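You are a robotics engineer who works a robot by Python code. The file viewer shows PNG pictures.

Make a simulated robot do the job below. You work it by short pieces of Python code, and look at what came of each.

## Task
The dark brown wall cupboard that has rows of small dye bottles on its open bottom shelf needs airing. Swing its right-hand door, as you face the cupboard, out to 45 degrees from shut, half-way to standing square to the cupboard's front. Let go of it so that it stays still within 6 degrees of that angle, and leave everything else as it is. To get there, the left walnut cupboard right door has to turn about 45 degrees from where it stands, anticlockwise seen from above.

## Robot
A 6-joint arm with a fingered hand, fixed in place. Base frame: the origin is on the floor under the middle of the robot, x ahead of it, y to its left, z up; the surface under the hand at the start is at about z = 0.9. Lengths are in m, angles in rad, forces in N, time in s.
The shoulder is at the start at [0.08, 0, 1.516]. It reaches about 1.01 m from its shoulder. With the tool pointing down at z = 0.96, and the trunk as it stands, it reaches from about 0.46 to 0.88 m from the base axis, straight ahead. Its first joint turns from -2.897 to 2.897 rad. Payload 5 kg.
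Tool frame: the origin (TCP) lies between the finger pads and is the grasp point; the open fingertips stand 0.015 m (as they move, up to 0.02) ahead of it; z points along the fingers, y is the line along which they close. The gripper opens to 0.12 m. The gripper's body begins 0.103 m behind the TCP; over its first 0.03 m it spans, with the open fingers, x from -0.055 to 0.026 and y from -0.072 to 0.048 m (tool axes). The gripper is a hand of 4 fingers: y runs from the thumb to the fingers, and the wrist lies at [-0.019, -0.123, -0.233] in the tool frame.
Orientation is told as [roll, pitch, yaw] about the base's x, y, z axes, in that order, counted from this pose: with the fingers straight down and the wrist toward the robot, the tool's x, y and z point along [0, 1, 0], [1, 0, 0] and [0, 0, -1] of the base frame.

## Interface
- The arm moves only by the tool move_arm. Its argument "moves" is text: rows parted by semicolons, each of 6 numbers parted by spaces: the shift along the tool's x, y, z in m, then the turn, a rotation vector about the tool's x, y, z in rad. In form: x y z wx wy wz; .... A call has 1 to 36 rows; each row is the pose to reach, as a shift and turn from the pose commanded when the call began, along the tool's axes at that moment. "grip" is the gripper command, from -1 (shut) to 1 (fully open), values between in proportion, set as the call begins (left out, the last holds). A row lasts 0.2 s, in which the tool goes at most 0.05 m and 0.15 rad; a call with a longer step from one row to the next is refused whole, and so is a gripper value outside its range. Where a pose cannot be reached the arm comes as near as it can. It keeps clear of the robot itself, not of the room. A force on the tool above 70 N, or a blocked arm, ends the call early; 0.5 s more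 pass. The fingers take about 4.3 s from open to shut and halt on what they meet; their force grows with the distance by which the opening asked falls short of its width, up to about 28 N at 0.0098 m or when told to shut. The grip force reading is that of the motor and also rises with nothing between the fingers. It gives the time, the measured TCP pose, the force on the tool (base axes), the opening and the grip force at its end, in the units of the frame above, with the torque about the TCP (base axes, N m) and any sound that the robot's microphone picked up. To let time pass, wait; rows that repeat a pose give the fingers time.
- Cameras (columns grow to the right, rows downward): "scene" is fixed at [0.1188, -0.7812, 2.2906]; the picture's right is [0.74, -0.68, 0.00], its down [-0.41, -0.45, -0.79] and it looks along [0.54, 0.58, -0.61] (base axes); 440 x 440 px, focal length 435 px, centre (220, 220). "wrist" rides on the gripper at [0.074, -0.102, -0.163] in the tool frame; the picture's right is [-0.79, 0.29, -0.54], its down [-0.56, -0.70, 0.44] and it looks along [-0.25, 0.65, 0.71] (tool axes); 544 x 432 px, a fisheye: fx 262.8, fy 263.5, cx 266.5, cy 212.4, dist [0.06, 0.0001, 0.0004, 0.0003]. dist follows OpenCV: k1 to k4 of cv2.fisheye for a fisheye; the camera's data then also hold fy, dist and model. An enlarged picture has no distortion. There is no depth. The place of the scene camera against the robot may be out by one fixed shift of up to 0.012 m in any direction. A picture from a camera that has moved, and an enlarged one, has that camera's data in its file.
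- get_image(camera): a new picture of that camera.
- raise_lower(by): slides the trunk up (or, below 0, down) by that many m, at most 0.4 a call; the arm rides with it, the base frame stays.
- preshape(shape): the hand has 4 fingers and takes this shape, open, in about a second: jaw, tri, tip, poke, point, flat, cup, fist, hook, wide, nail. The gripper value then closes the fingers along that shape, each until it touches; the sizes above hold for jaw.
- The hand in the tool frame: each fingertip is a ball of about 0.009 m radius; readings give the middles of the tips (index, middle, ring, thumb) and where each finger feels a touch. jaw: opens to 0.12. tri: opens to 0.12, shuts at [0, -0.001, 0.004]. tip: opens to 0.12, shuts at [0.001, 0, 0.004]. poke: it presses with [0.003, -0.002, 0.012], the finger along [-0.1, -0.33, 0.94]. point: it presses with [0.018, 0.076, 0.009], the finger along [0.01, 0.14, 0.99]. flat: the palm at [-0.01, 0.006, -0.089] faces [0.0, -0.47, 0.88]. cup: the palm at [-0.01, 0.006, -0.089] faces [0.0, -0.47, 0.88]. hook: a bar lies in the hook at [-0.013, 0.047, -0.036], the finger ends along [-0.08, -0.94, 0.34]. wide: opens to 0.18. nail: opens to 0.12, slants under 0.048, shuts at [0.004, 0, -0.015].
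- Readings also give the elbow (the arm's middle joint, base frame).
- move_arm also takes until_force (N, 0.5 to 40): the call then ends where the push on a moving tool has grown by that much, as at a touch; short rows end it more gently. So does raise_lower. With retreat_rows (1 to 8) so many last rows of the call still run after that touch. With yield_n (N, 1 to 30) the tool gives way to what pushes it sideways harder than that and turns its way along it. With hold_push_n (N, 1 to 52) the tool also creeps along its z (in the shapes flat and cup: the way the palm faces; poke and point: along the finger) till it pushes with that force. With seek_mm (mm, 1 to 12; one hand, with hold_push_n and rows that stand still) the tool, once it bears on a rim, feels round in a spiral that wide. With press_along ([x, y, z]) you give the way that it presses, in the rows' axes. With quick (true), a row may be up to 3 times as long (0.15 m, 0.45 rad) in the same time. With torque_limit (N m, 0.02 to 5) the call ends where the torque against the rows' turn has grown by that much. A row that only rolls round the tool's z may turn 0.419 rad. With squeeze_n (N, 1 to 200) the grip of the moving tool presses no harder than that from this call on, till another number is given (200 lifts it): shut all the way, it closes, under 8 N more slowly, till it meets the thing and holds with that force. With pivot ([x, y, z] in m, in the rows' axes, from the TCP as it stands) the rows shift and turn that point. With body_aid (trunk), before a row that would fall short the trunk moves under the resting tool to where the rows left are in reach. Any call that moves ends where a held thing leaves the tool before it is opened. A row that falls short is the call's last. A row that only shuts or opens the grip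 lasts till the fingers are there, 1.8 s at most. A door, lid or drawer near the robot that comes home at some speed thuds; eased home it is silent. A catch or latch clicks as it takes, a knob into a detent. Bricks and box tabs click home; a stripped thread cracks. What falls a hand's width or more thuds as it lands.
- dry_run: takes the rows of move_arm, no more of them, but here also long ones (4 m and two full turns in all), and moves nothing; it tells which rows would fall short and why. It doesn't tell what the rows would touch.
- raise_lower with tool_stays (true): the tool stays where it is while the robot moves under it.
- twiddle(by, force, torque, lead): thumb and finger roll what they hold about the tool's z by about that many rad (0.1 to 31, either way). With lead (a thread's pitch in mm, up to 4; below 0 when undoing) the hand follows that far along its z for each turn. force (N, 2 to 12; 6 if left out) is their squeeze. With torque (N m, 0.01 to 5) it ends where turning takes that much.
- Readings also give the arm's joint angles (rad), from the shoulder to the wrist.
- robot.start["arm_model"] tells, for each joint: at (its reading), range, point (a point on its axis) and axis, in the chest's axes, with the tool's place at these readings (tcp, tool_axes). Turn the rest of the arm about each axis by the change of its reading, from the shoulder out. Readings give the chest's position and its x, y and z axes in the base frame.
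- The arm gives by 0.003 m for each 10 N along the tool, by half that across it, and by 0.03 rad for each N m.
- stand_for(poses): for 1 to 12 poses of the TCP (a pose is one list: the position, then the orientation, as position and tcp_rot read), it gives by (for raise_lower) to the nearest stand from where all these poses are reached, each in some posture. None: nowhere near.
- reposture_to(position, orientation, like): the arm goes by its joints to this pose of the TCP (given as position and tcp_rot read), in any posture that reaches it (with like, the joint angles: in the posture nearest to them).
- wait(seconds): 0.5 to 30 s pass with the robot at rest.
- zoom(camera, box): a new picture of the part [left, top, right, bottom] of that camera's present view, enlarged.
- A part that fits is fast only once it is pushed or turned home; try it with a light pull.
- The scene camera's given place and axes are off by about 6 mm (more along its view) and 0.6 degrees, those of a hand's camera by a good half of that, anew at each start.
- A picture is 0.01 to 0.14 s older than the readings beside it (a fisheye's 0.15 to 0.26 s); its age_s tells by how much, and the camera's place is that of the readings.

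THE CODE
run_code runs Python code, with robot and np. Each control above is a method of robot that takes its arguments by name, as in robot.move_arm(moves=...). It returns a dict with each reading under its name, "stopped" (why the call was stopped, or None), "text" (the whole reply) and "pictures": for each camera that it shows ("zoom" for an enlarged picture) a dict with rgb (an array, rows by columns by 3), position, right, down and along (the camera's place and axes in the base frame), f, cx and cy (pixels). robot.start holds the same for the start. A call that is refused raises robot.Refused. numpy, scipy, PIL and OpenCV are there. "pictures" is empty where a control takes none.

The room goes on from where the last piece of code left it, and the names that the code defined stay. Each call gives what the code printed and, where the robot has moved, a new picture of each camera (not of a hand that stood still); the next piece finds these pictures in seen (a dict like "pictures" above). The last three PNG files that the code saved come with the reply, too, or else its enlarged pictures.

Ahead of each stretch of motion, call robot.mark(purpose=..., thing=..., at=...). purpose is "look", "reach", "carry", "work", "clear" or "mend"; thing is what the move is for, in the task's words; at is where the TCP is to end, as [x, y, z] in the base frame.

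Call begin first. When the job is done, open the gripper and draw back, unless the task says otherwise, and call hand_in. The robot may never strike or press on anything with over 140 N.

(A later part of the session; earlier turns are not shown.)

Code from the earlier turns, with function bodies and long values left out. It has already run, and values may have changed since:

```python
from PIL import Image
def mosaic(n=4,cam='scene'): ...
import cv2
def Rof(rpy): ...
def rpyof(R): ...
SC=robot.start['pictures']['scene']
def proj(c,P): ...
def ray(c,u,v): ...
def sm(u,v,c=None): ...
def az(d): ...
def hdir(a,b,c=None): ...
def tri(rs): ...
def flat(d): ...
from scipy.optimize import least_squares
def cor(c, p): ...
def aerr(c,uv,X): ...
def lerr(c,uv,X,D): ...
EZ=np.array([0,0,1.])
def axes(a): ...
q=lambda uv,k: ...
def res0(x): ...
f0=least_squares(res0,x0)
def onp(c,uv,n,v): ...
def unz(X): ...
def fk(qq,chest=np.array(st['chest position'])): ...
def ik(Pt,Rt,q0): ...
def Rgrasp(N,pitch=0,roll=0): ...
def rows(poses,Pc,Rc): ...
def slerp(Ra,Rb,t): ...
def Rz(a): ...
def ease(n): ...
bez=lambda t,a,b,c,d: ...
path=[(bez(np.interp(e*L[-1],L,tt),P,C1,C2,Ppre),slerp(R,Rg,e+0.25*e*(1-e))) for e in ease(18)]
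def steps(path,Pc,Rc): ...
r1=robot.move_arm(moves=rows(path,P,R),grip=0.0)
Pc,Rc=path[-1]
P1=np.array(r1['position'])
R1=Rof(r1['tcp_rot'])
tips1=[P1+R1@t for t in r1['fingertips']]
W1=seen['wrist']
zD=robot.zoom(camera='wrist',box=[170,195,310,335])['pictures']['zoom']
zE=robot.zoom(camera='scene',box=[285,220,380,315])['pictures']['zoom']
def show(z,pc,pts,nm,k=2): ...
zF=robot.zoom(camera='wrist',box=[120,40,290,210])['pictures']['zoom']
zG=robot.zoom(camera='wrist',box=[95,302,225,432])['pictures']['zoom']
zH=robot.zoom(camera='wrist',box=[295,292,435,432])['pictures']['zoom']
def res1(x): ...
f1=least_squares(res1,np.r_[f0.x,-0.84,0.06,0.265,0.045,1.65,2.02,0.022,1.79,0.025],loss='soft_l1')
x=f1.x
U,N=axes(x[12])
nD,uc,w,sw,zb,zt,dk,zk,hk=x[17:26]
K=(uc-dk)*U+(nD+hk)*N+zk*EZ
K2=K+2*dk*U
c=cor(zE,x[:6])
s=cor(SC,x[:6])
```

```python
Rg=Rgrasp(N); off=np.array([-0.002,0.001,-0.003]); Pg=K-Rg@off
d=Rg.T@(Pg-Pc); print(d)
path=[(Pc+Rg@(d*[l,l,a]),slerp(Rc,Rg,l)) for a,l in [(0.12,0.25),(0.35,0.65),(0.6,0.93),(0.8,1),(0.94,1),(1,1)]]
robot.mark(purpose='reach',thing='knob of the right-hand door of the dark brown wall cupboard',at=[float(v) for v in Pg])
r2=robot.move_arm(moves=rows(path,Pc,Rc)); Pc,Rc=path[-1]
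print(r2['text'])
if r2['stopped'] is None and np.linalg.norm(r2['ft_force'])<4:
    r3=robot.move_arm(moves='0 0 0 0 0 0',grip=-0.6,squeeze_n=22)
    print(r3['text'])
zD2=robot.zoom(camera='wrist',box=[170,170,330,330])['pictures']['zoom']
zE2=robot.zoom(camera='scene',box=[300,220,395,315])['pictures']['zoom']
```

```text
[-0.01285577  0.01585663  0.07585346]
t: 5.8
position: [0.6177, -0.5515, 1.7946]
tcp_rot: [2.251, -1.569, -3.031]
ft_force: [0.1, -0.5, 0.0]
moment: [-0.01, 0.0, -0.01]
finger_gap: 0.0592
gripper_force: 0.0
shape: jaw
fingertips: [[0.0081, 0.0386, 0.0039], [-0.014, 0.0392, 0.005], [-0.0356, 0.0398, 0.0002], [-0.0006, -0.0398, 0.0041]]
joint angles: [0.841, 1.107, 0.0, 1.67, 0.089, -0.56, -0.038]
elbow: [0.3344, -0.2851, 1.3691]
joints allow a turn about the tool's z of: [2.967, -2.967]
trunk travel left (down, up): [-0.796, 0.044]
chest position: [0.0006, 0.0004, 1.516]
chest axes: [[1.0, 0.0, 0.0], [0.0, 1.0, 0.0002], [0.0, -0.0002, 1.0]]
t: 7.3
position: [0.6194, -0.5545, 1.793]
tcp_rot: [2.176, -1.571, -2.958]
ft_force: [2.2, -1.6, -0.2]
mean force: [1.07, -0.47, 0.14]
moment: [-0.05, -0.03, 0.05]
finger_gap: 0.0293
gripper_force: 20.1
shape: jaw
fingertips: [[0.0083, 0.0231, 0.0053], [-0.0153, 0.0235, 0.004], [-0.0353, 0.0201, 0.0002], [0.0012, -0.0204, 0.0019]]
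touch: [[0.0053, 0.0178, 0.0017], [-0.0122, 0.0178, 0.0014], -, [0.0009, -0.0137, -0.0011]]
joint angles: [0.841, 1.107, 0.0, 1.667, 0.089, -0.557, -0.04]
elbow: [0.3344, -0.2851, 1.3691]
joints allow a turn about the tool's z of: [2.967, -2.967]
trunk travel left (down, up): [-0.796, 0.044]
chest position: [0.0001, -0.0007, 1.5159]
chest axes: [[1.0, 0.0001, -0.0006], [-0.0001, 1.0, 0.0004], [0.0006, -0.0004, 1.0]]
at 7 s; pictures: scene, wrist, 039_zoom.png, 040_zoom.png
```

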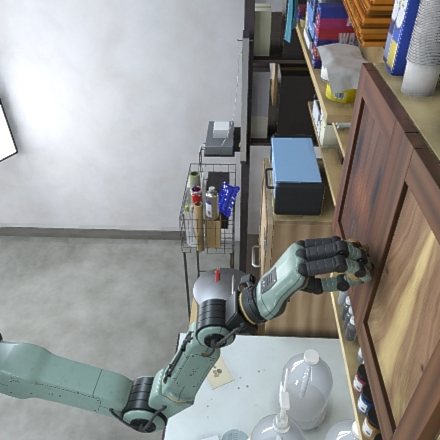

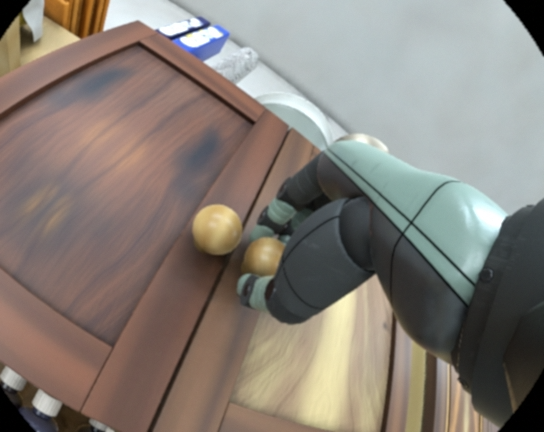

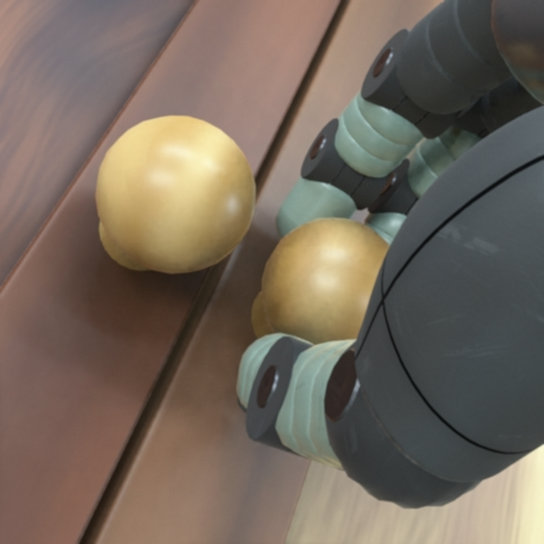

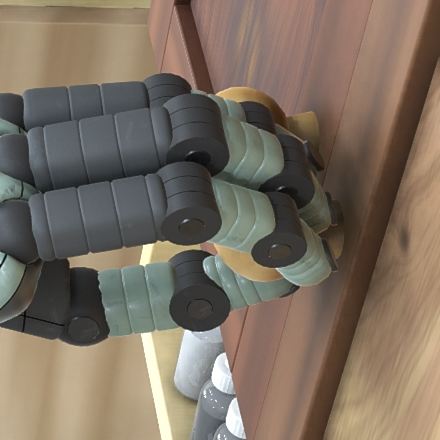

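```python
H=(uc-w+0.003)*U+(nD-0.006)*N
ang=np.radians(np.cumsum([0.5,1,1.5,2.5,3.5,4,4,4,4,4,4,4,3.5,2.5,1.5,0.5]))
path=[(H+Rz(a)@(Pc-H),Rz(a)@Rc) for a in ang]
print(np.degrees(ang[-1]),path[-1][0],steps(path,Pc,Rc))
robot.mark(purpose='work',thing='right-hand door of the dark brown wall cupboard',at=[float(v) for v in path[-1][0]])
r4=robot.move_arm(moves=rows(path,Pc,Rc),yield_n=8)
print(r4['text']); P4=np.array(r4['position']);R4=Rof(r4['tcp_rot']); print(az(R4[:,2]),az(Rg[:,2]))
```

```text
45.0 [ 0.43063283 -0.49896199  1.79663505] (np.float64(0.01782362499699208), 0.06981317007977328)
t: 10.9
position: [0.4296, -0.499, 1.7952]
tcp_rot: [-1.248, -1.564, 1.248]
ft_force: [0.6, 0.4, 1.8]
moment: [-0.01, -0.05, 0.01]
finger_gap: 0.0243
gripper_force: 1.0
shape: jaw
fingertips: [[0.0083, 0.0231, 0.0053], [-0.0138, 0.021, 0.0051], [-0.0349, 0.0177, 0.0004], [0.0001, -0.022, 0.0043]]
touch: [[0.008, 0.0186, 0.0062], -, -, -]
joint angles: [1.349, 1.1, 0.0, 1.696, 1.621, -0.897, -0.442]
elbow: [0.1642, -0.3692, 1.3636]
joints allow a turn about the tool's z of: [2.094, -1.92]
trunk travel left (down, up): [-0.796, 0.044]
chest position: [-0.0004, 0.001, 1.5159]
chest axes: [[1.0, 0.0, 0.0001], [0.0, 1.0, -0.0001], [-0.0001, 0.0001, 1.0]]
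-0.0003980798824856575 -44.90774683273639
at 11 s; pictures: scene, wrist
```

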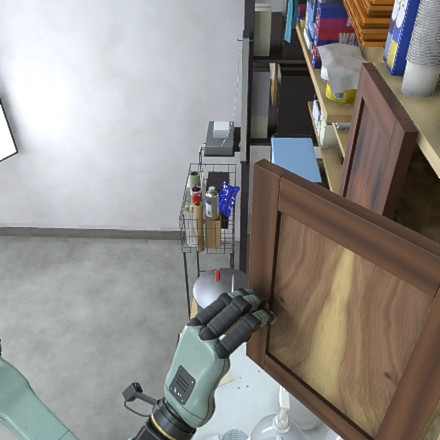

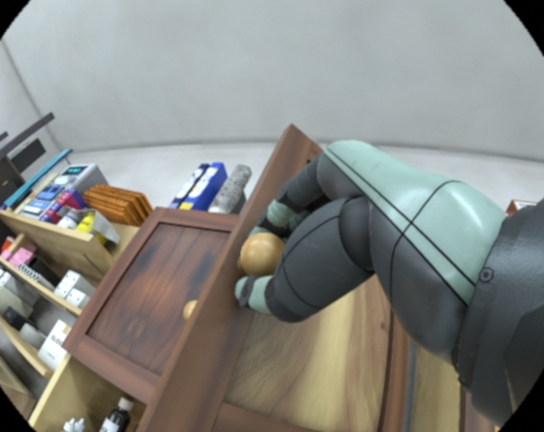

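```python
zI=robot.zoom(camera='scene',box=[235,145,440,350])['pictures']['zoom']
zJ=robot.zoom(camera='scene',box=[225,280,385,440])['pictures']['zoom']
zK=robot.zoom(camera='wrist',box=[170,170,330,330])['pictures']['zoom']
show(zI,x[:6],[],'a.png',3);show(zJ,x[:6],[],'b.png',3);show(zK,x[6:12],[],'c.png',2)
```

```text
at 11 s; pictures: a.png, b.png, c.png
```

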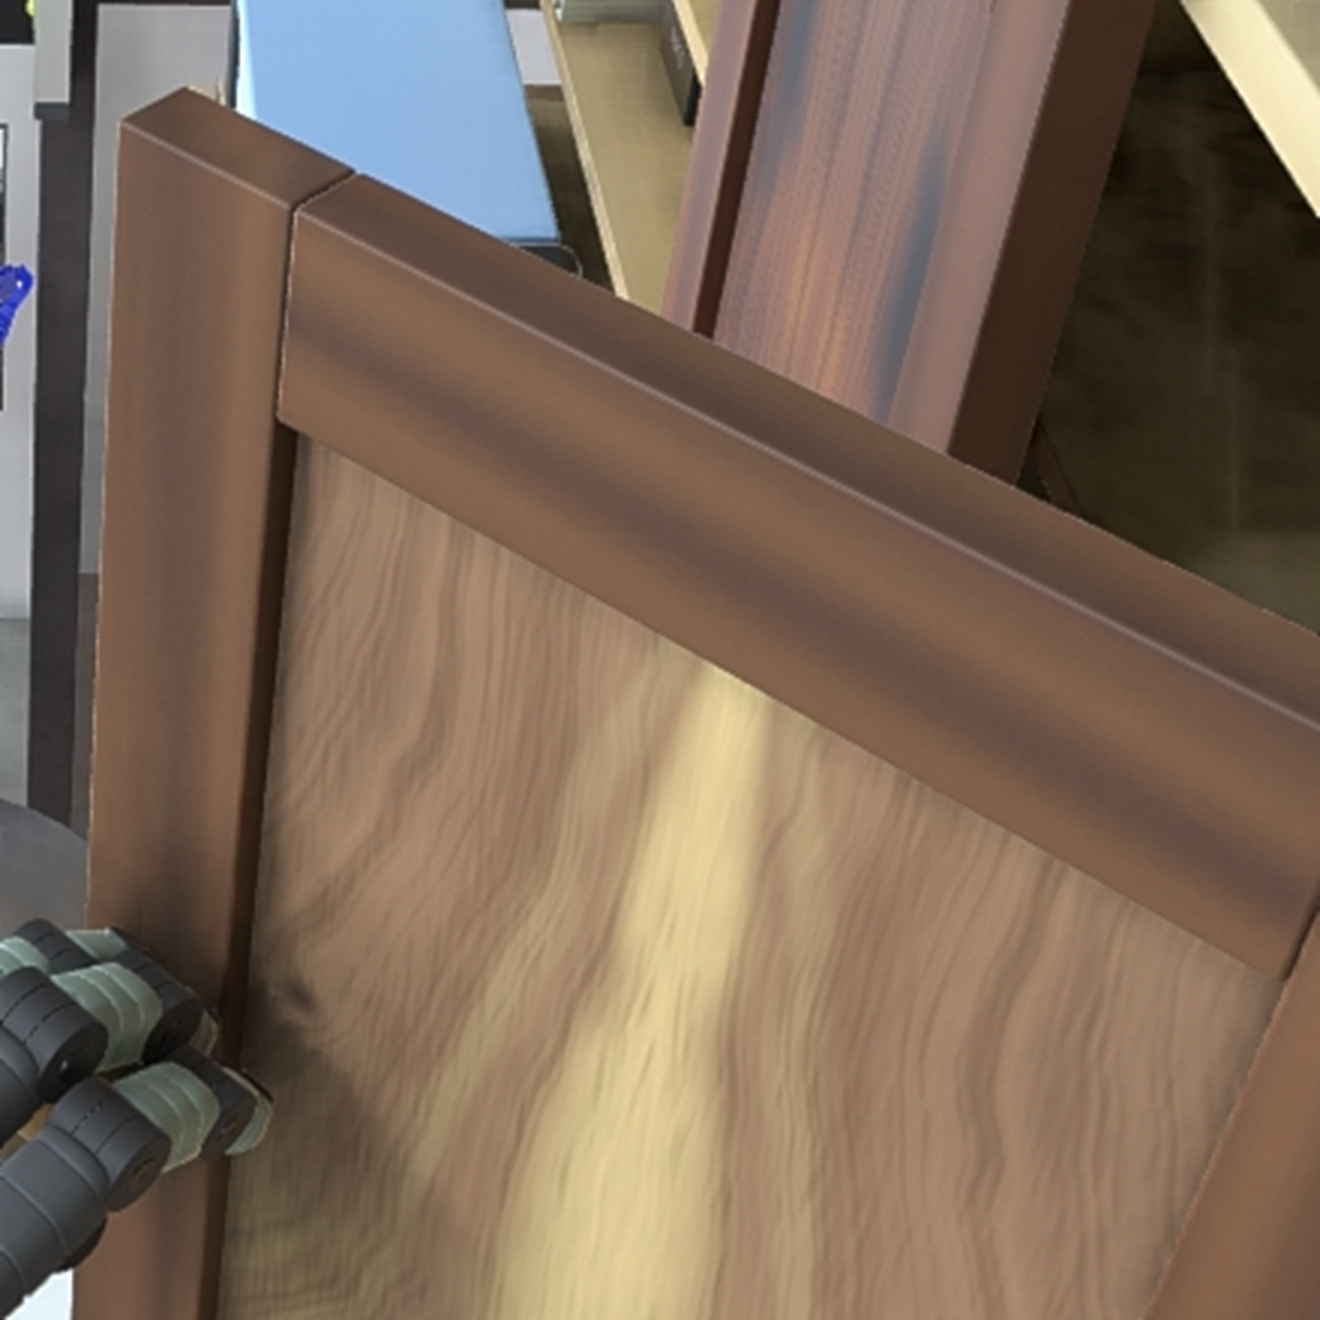

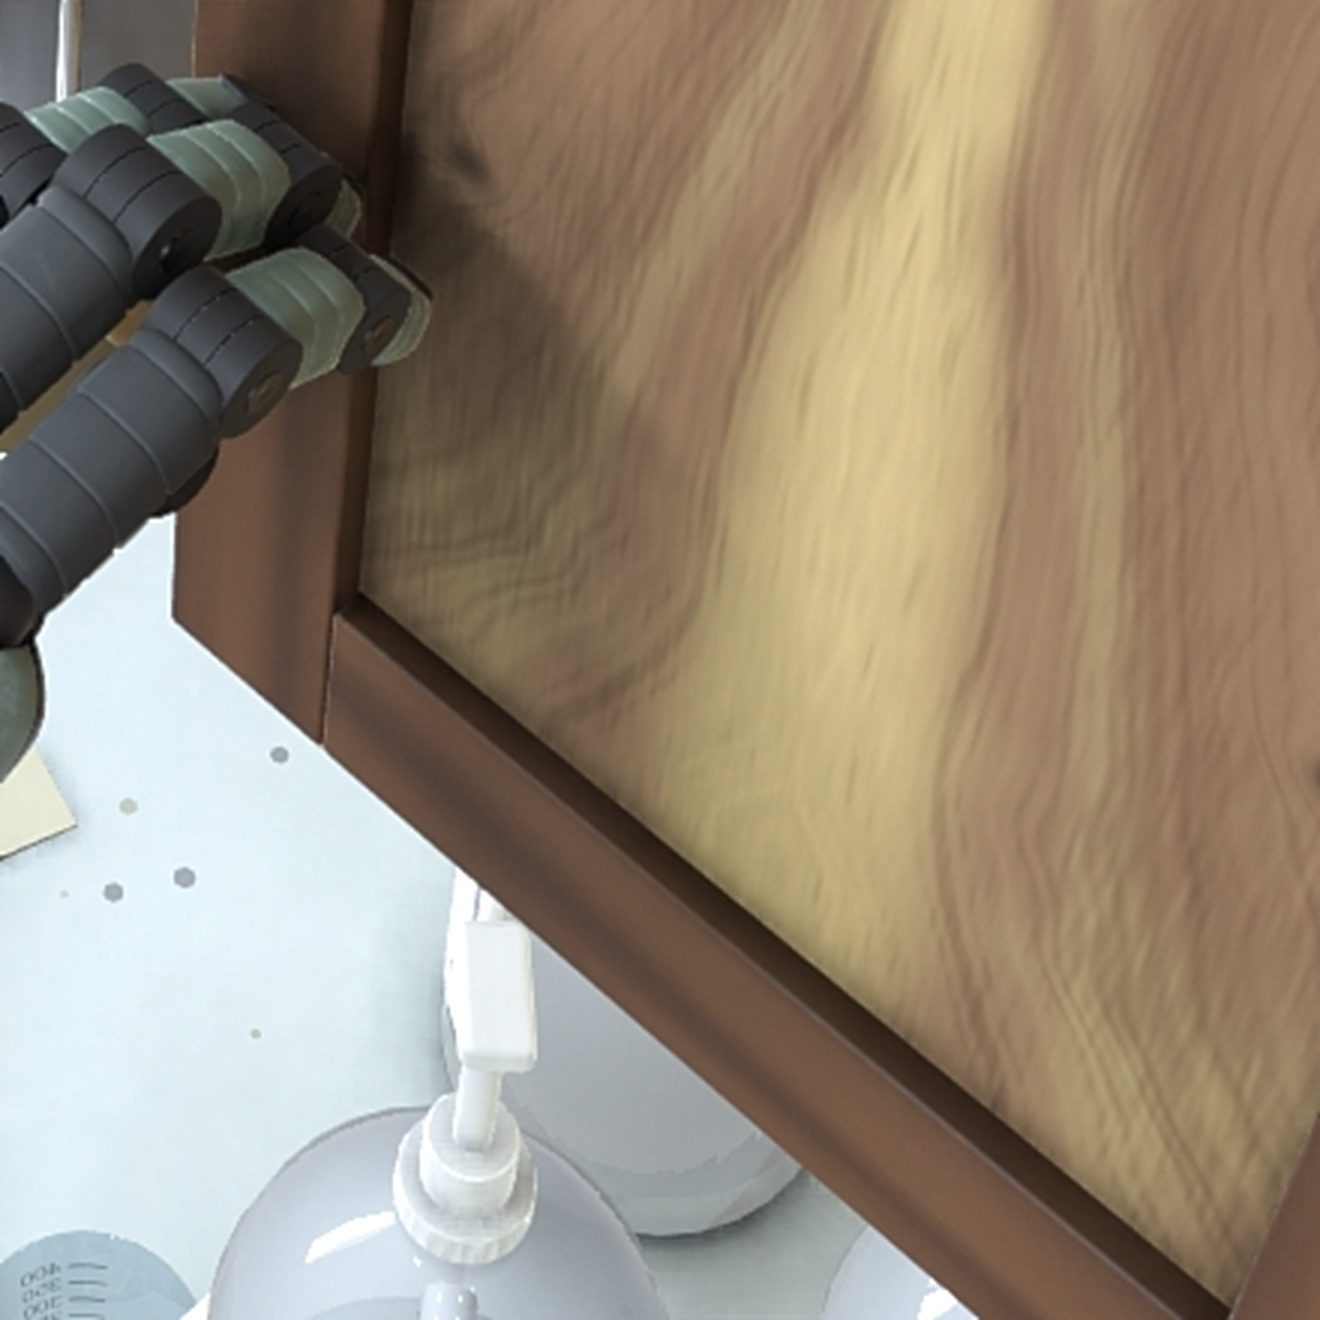

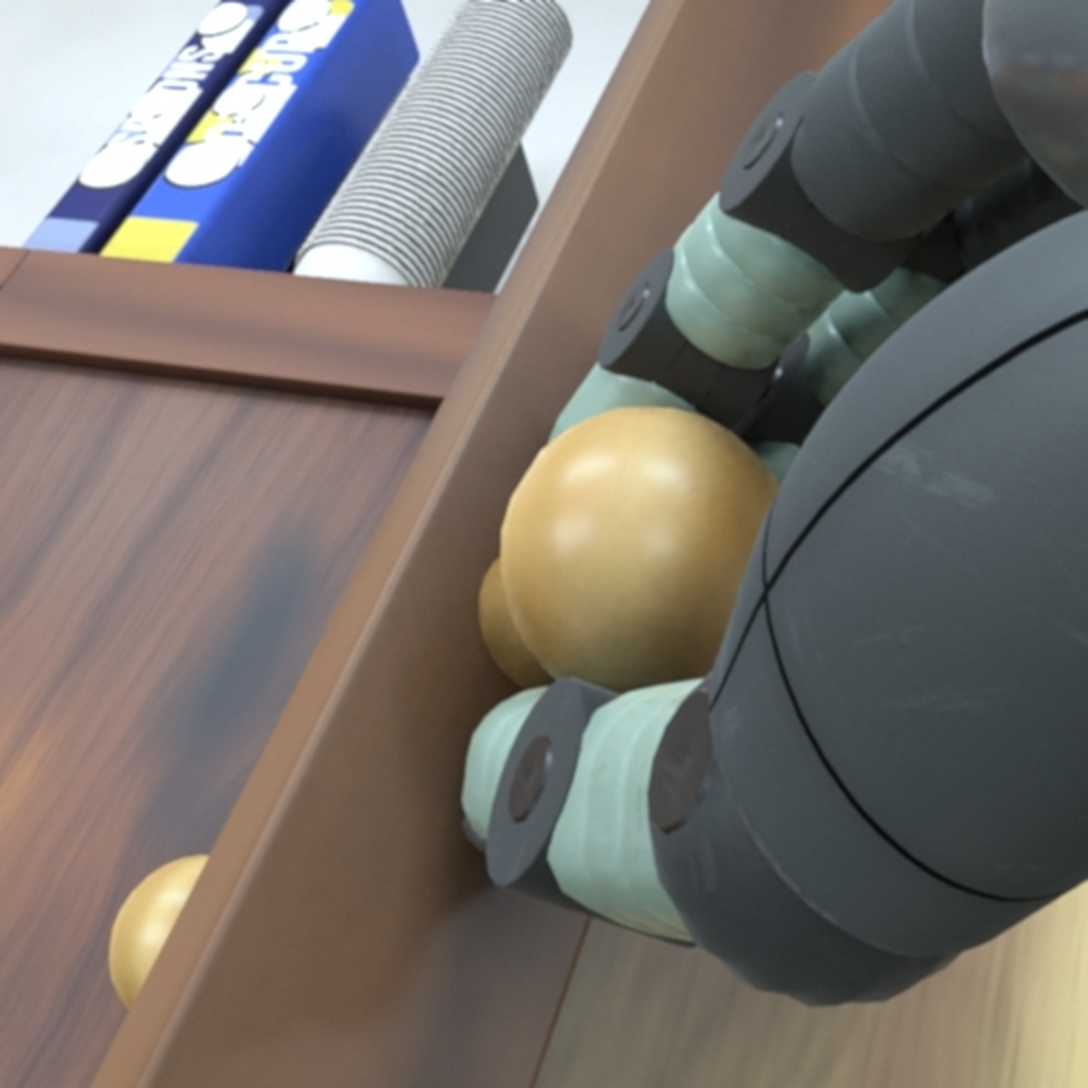

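```python
def dang(z,a,b,k,h):
    c=cor(z,x[:6]); A=onp(c,q(a,k),EZ,h);B=onp(c,q(b,k),EZ,h)
    return az(A-B)-np.degrees(x[12]),unz(A),unz(B)
print(dang(zI,(121,124),(1320,728),3,zt)); print(dang(zI,(186,86),(1320,634),3,zt)); print(dang(zI,(279,418),(1283,979),3,zt-sw)); print(dang(zJ,(173,615),(980,1319),3,zb))
```

```text
(np.float64(46.021685519630715), array([-0.0197, -0.6515,  2.0249]), array([-0.1764, -0.8138,  2.0249]))
(np.float64(46.062533038589216), array([-0.0054, -0.6638,  2.0249]), array([-0.1565, -0.8205,  2.0249]))
(np.float64(46.22382982016624), array([-0.0508, -0.6817,  1.9814]), array([-0.1825, -0.8191,  1.9814]))
(np.float64(45.82112344266955), array([-0.02  , -0.6508,  1.6496]), array([-0.158 , -0.7927,  1.6496]))
at 11 s; pictures: none, as the robot has not moved
```

```python
Pc,Rc=path[-1]
robot.mark(purpose='clear',thing='right-hand door of the dark brown wall cupboard',at=[float(v) for v in Pc+Rc@[0.03,0,-0.125]])
r5=robot.move_arm(moves='0 0 0 0 0 0',grip=0.15)
print(r5['text'])
if r5['finger_gap']>0.055 and r5['stopped'] is None:
    r6=robot.move_arm(moves='0 0 -0.008 0 0 0; 0 0 -0.025 0 0 0; 0.003 0 -0.05 0 0 0; 0.011 0 -0.077 0 0 0; 0.02 0 -0.101 0 0 0; 0.027 0 -0.118 0 0 0; 0.03 0 -0.125 0 0 0',grip=1.0)
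    print(r6['text'])
zL=robot.zoom(camera='scene',box=[235,145,440,350])['pictures']['zoom']
show(zL,x[:6],[],'a.png',3)
```

```text
t: 12.1
position: [0.4311, -0.4998, 1.7953]
tcp_rot: [-1.049, -1.565, 1.048]
ft_force: [0.4, -0.4, 0.4]
mean force: [0.07, 0.18, 0.5]
moment: [-0.03, 0.02, 0.02]
finger_gap: 0.0665
gripper_force: 0.0
shape: jaw
fingertips: [[0.0072, 0.0433, 0.0049], [-0.0141, 0.0433, 0.0053], [-0.0358, 0.0442, -0.0007], [-0.0003, -0.0454, 0.0043]]
joint angles: [1.349, 1.1, 0.0, 1.698, 1.62, -0.897, -0.44]
elbow: [0.1642, -0.3692, 1.3636]
joints allow a turn about the tool's z of: [2.094, -1.92]
trunk travel left (down, up): [-0.796, 0.044]
chest position: [-0.0003, 0.0005, 1.5159]
chest axes: [[1.0, 0.0, 0.0], [0.0, 1.0, 0.0003], [0.0, -0.0003, 1.0]]
t: 13.9
position: [0.3038, -0.4673, 1.7953]
tcp_rot: [-0.945, -1.566, 0.944]
ft_force: [0.0, 0.8, 0.1]
moment: [0.04, 0.01, 0.0]
finger_gap: 0.1137
gripper_force: 0.0
shape: jaw
fingertips: [[0.008, 0.068, 0.0035], [-0.0155, 0.0713, 0.0043], [-0.0365, 0.0702, 0.0001], [0.0002, -0.0701, 0.0015]]
joint angles: [1.588, 1.058, 0.0, 1.861, 1.752, -0.949, -0.281]
elbow: [0.0744, -0.3732, 1.3498]
joints allow a turn about the tool's z of: [2.094, -1.92]
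trunk travel left (down, up): [-0.796, 0.044]
chest position: [-0.0005, 0.0008, 1.5159]
chest axes: [[1.0, 0.0, 0.0002], [0.0, 1.0, 0.0001], [-0.0002, -0.0001, 1.0]]
at 14 s; pictures: scene, wrist, a.png
```

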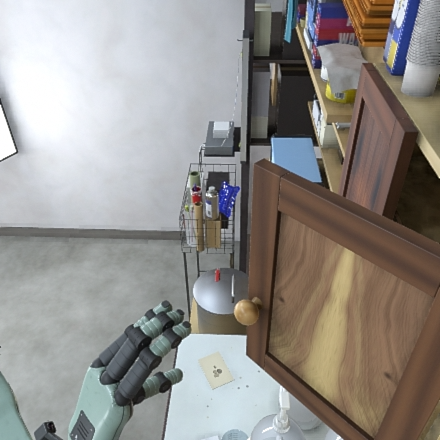

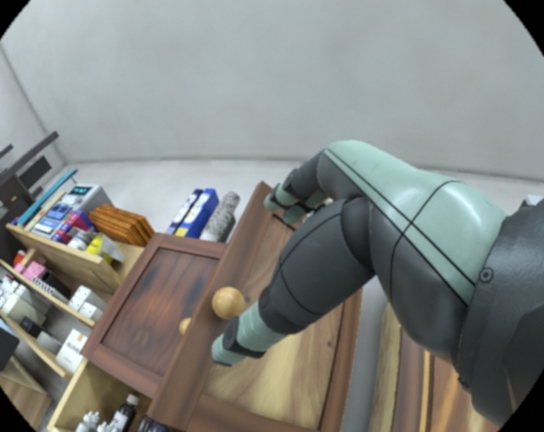

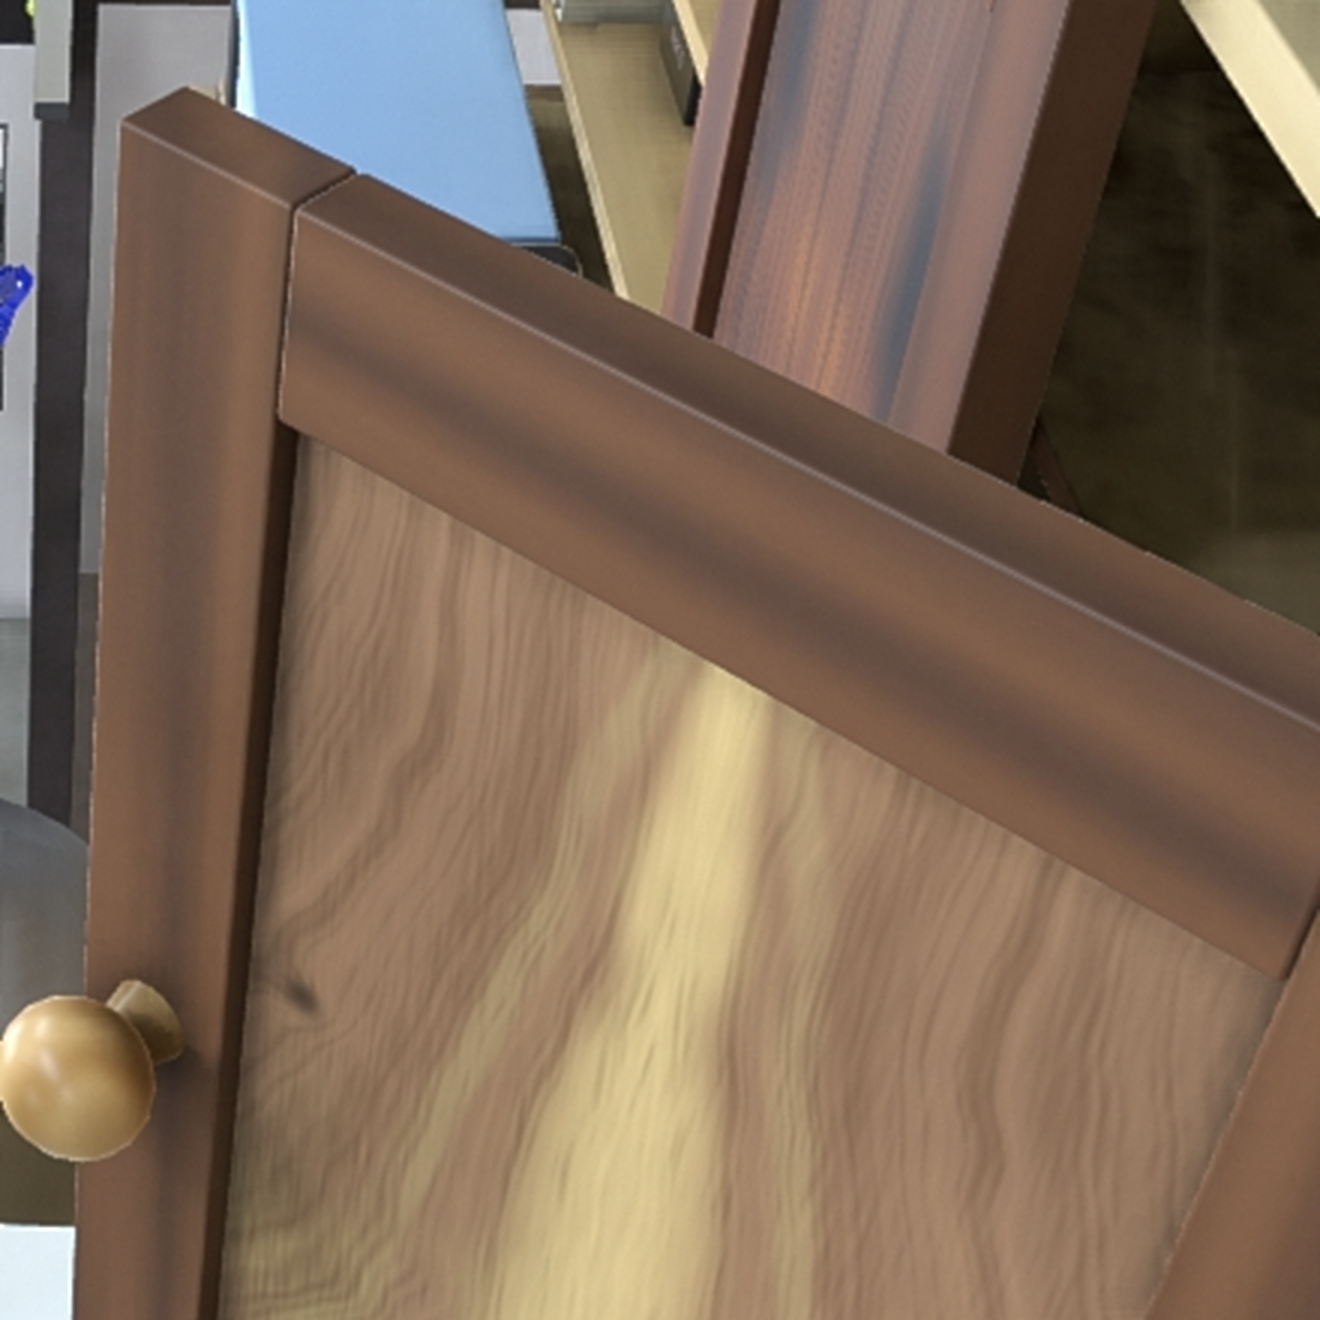

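Request:
hand_in()

```text
Handed in.
```

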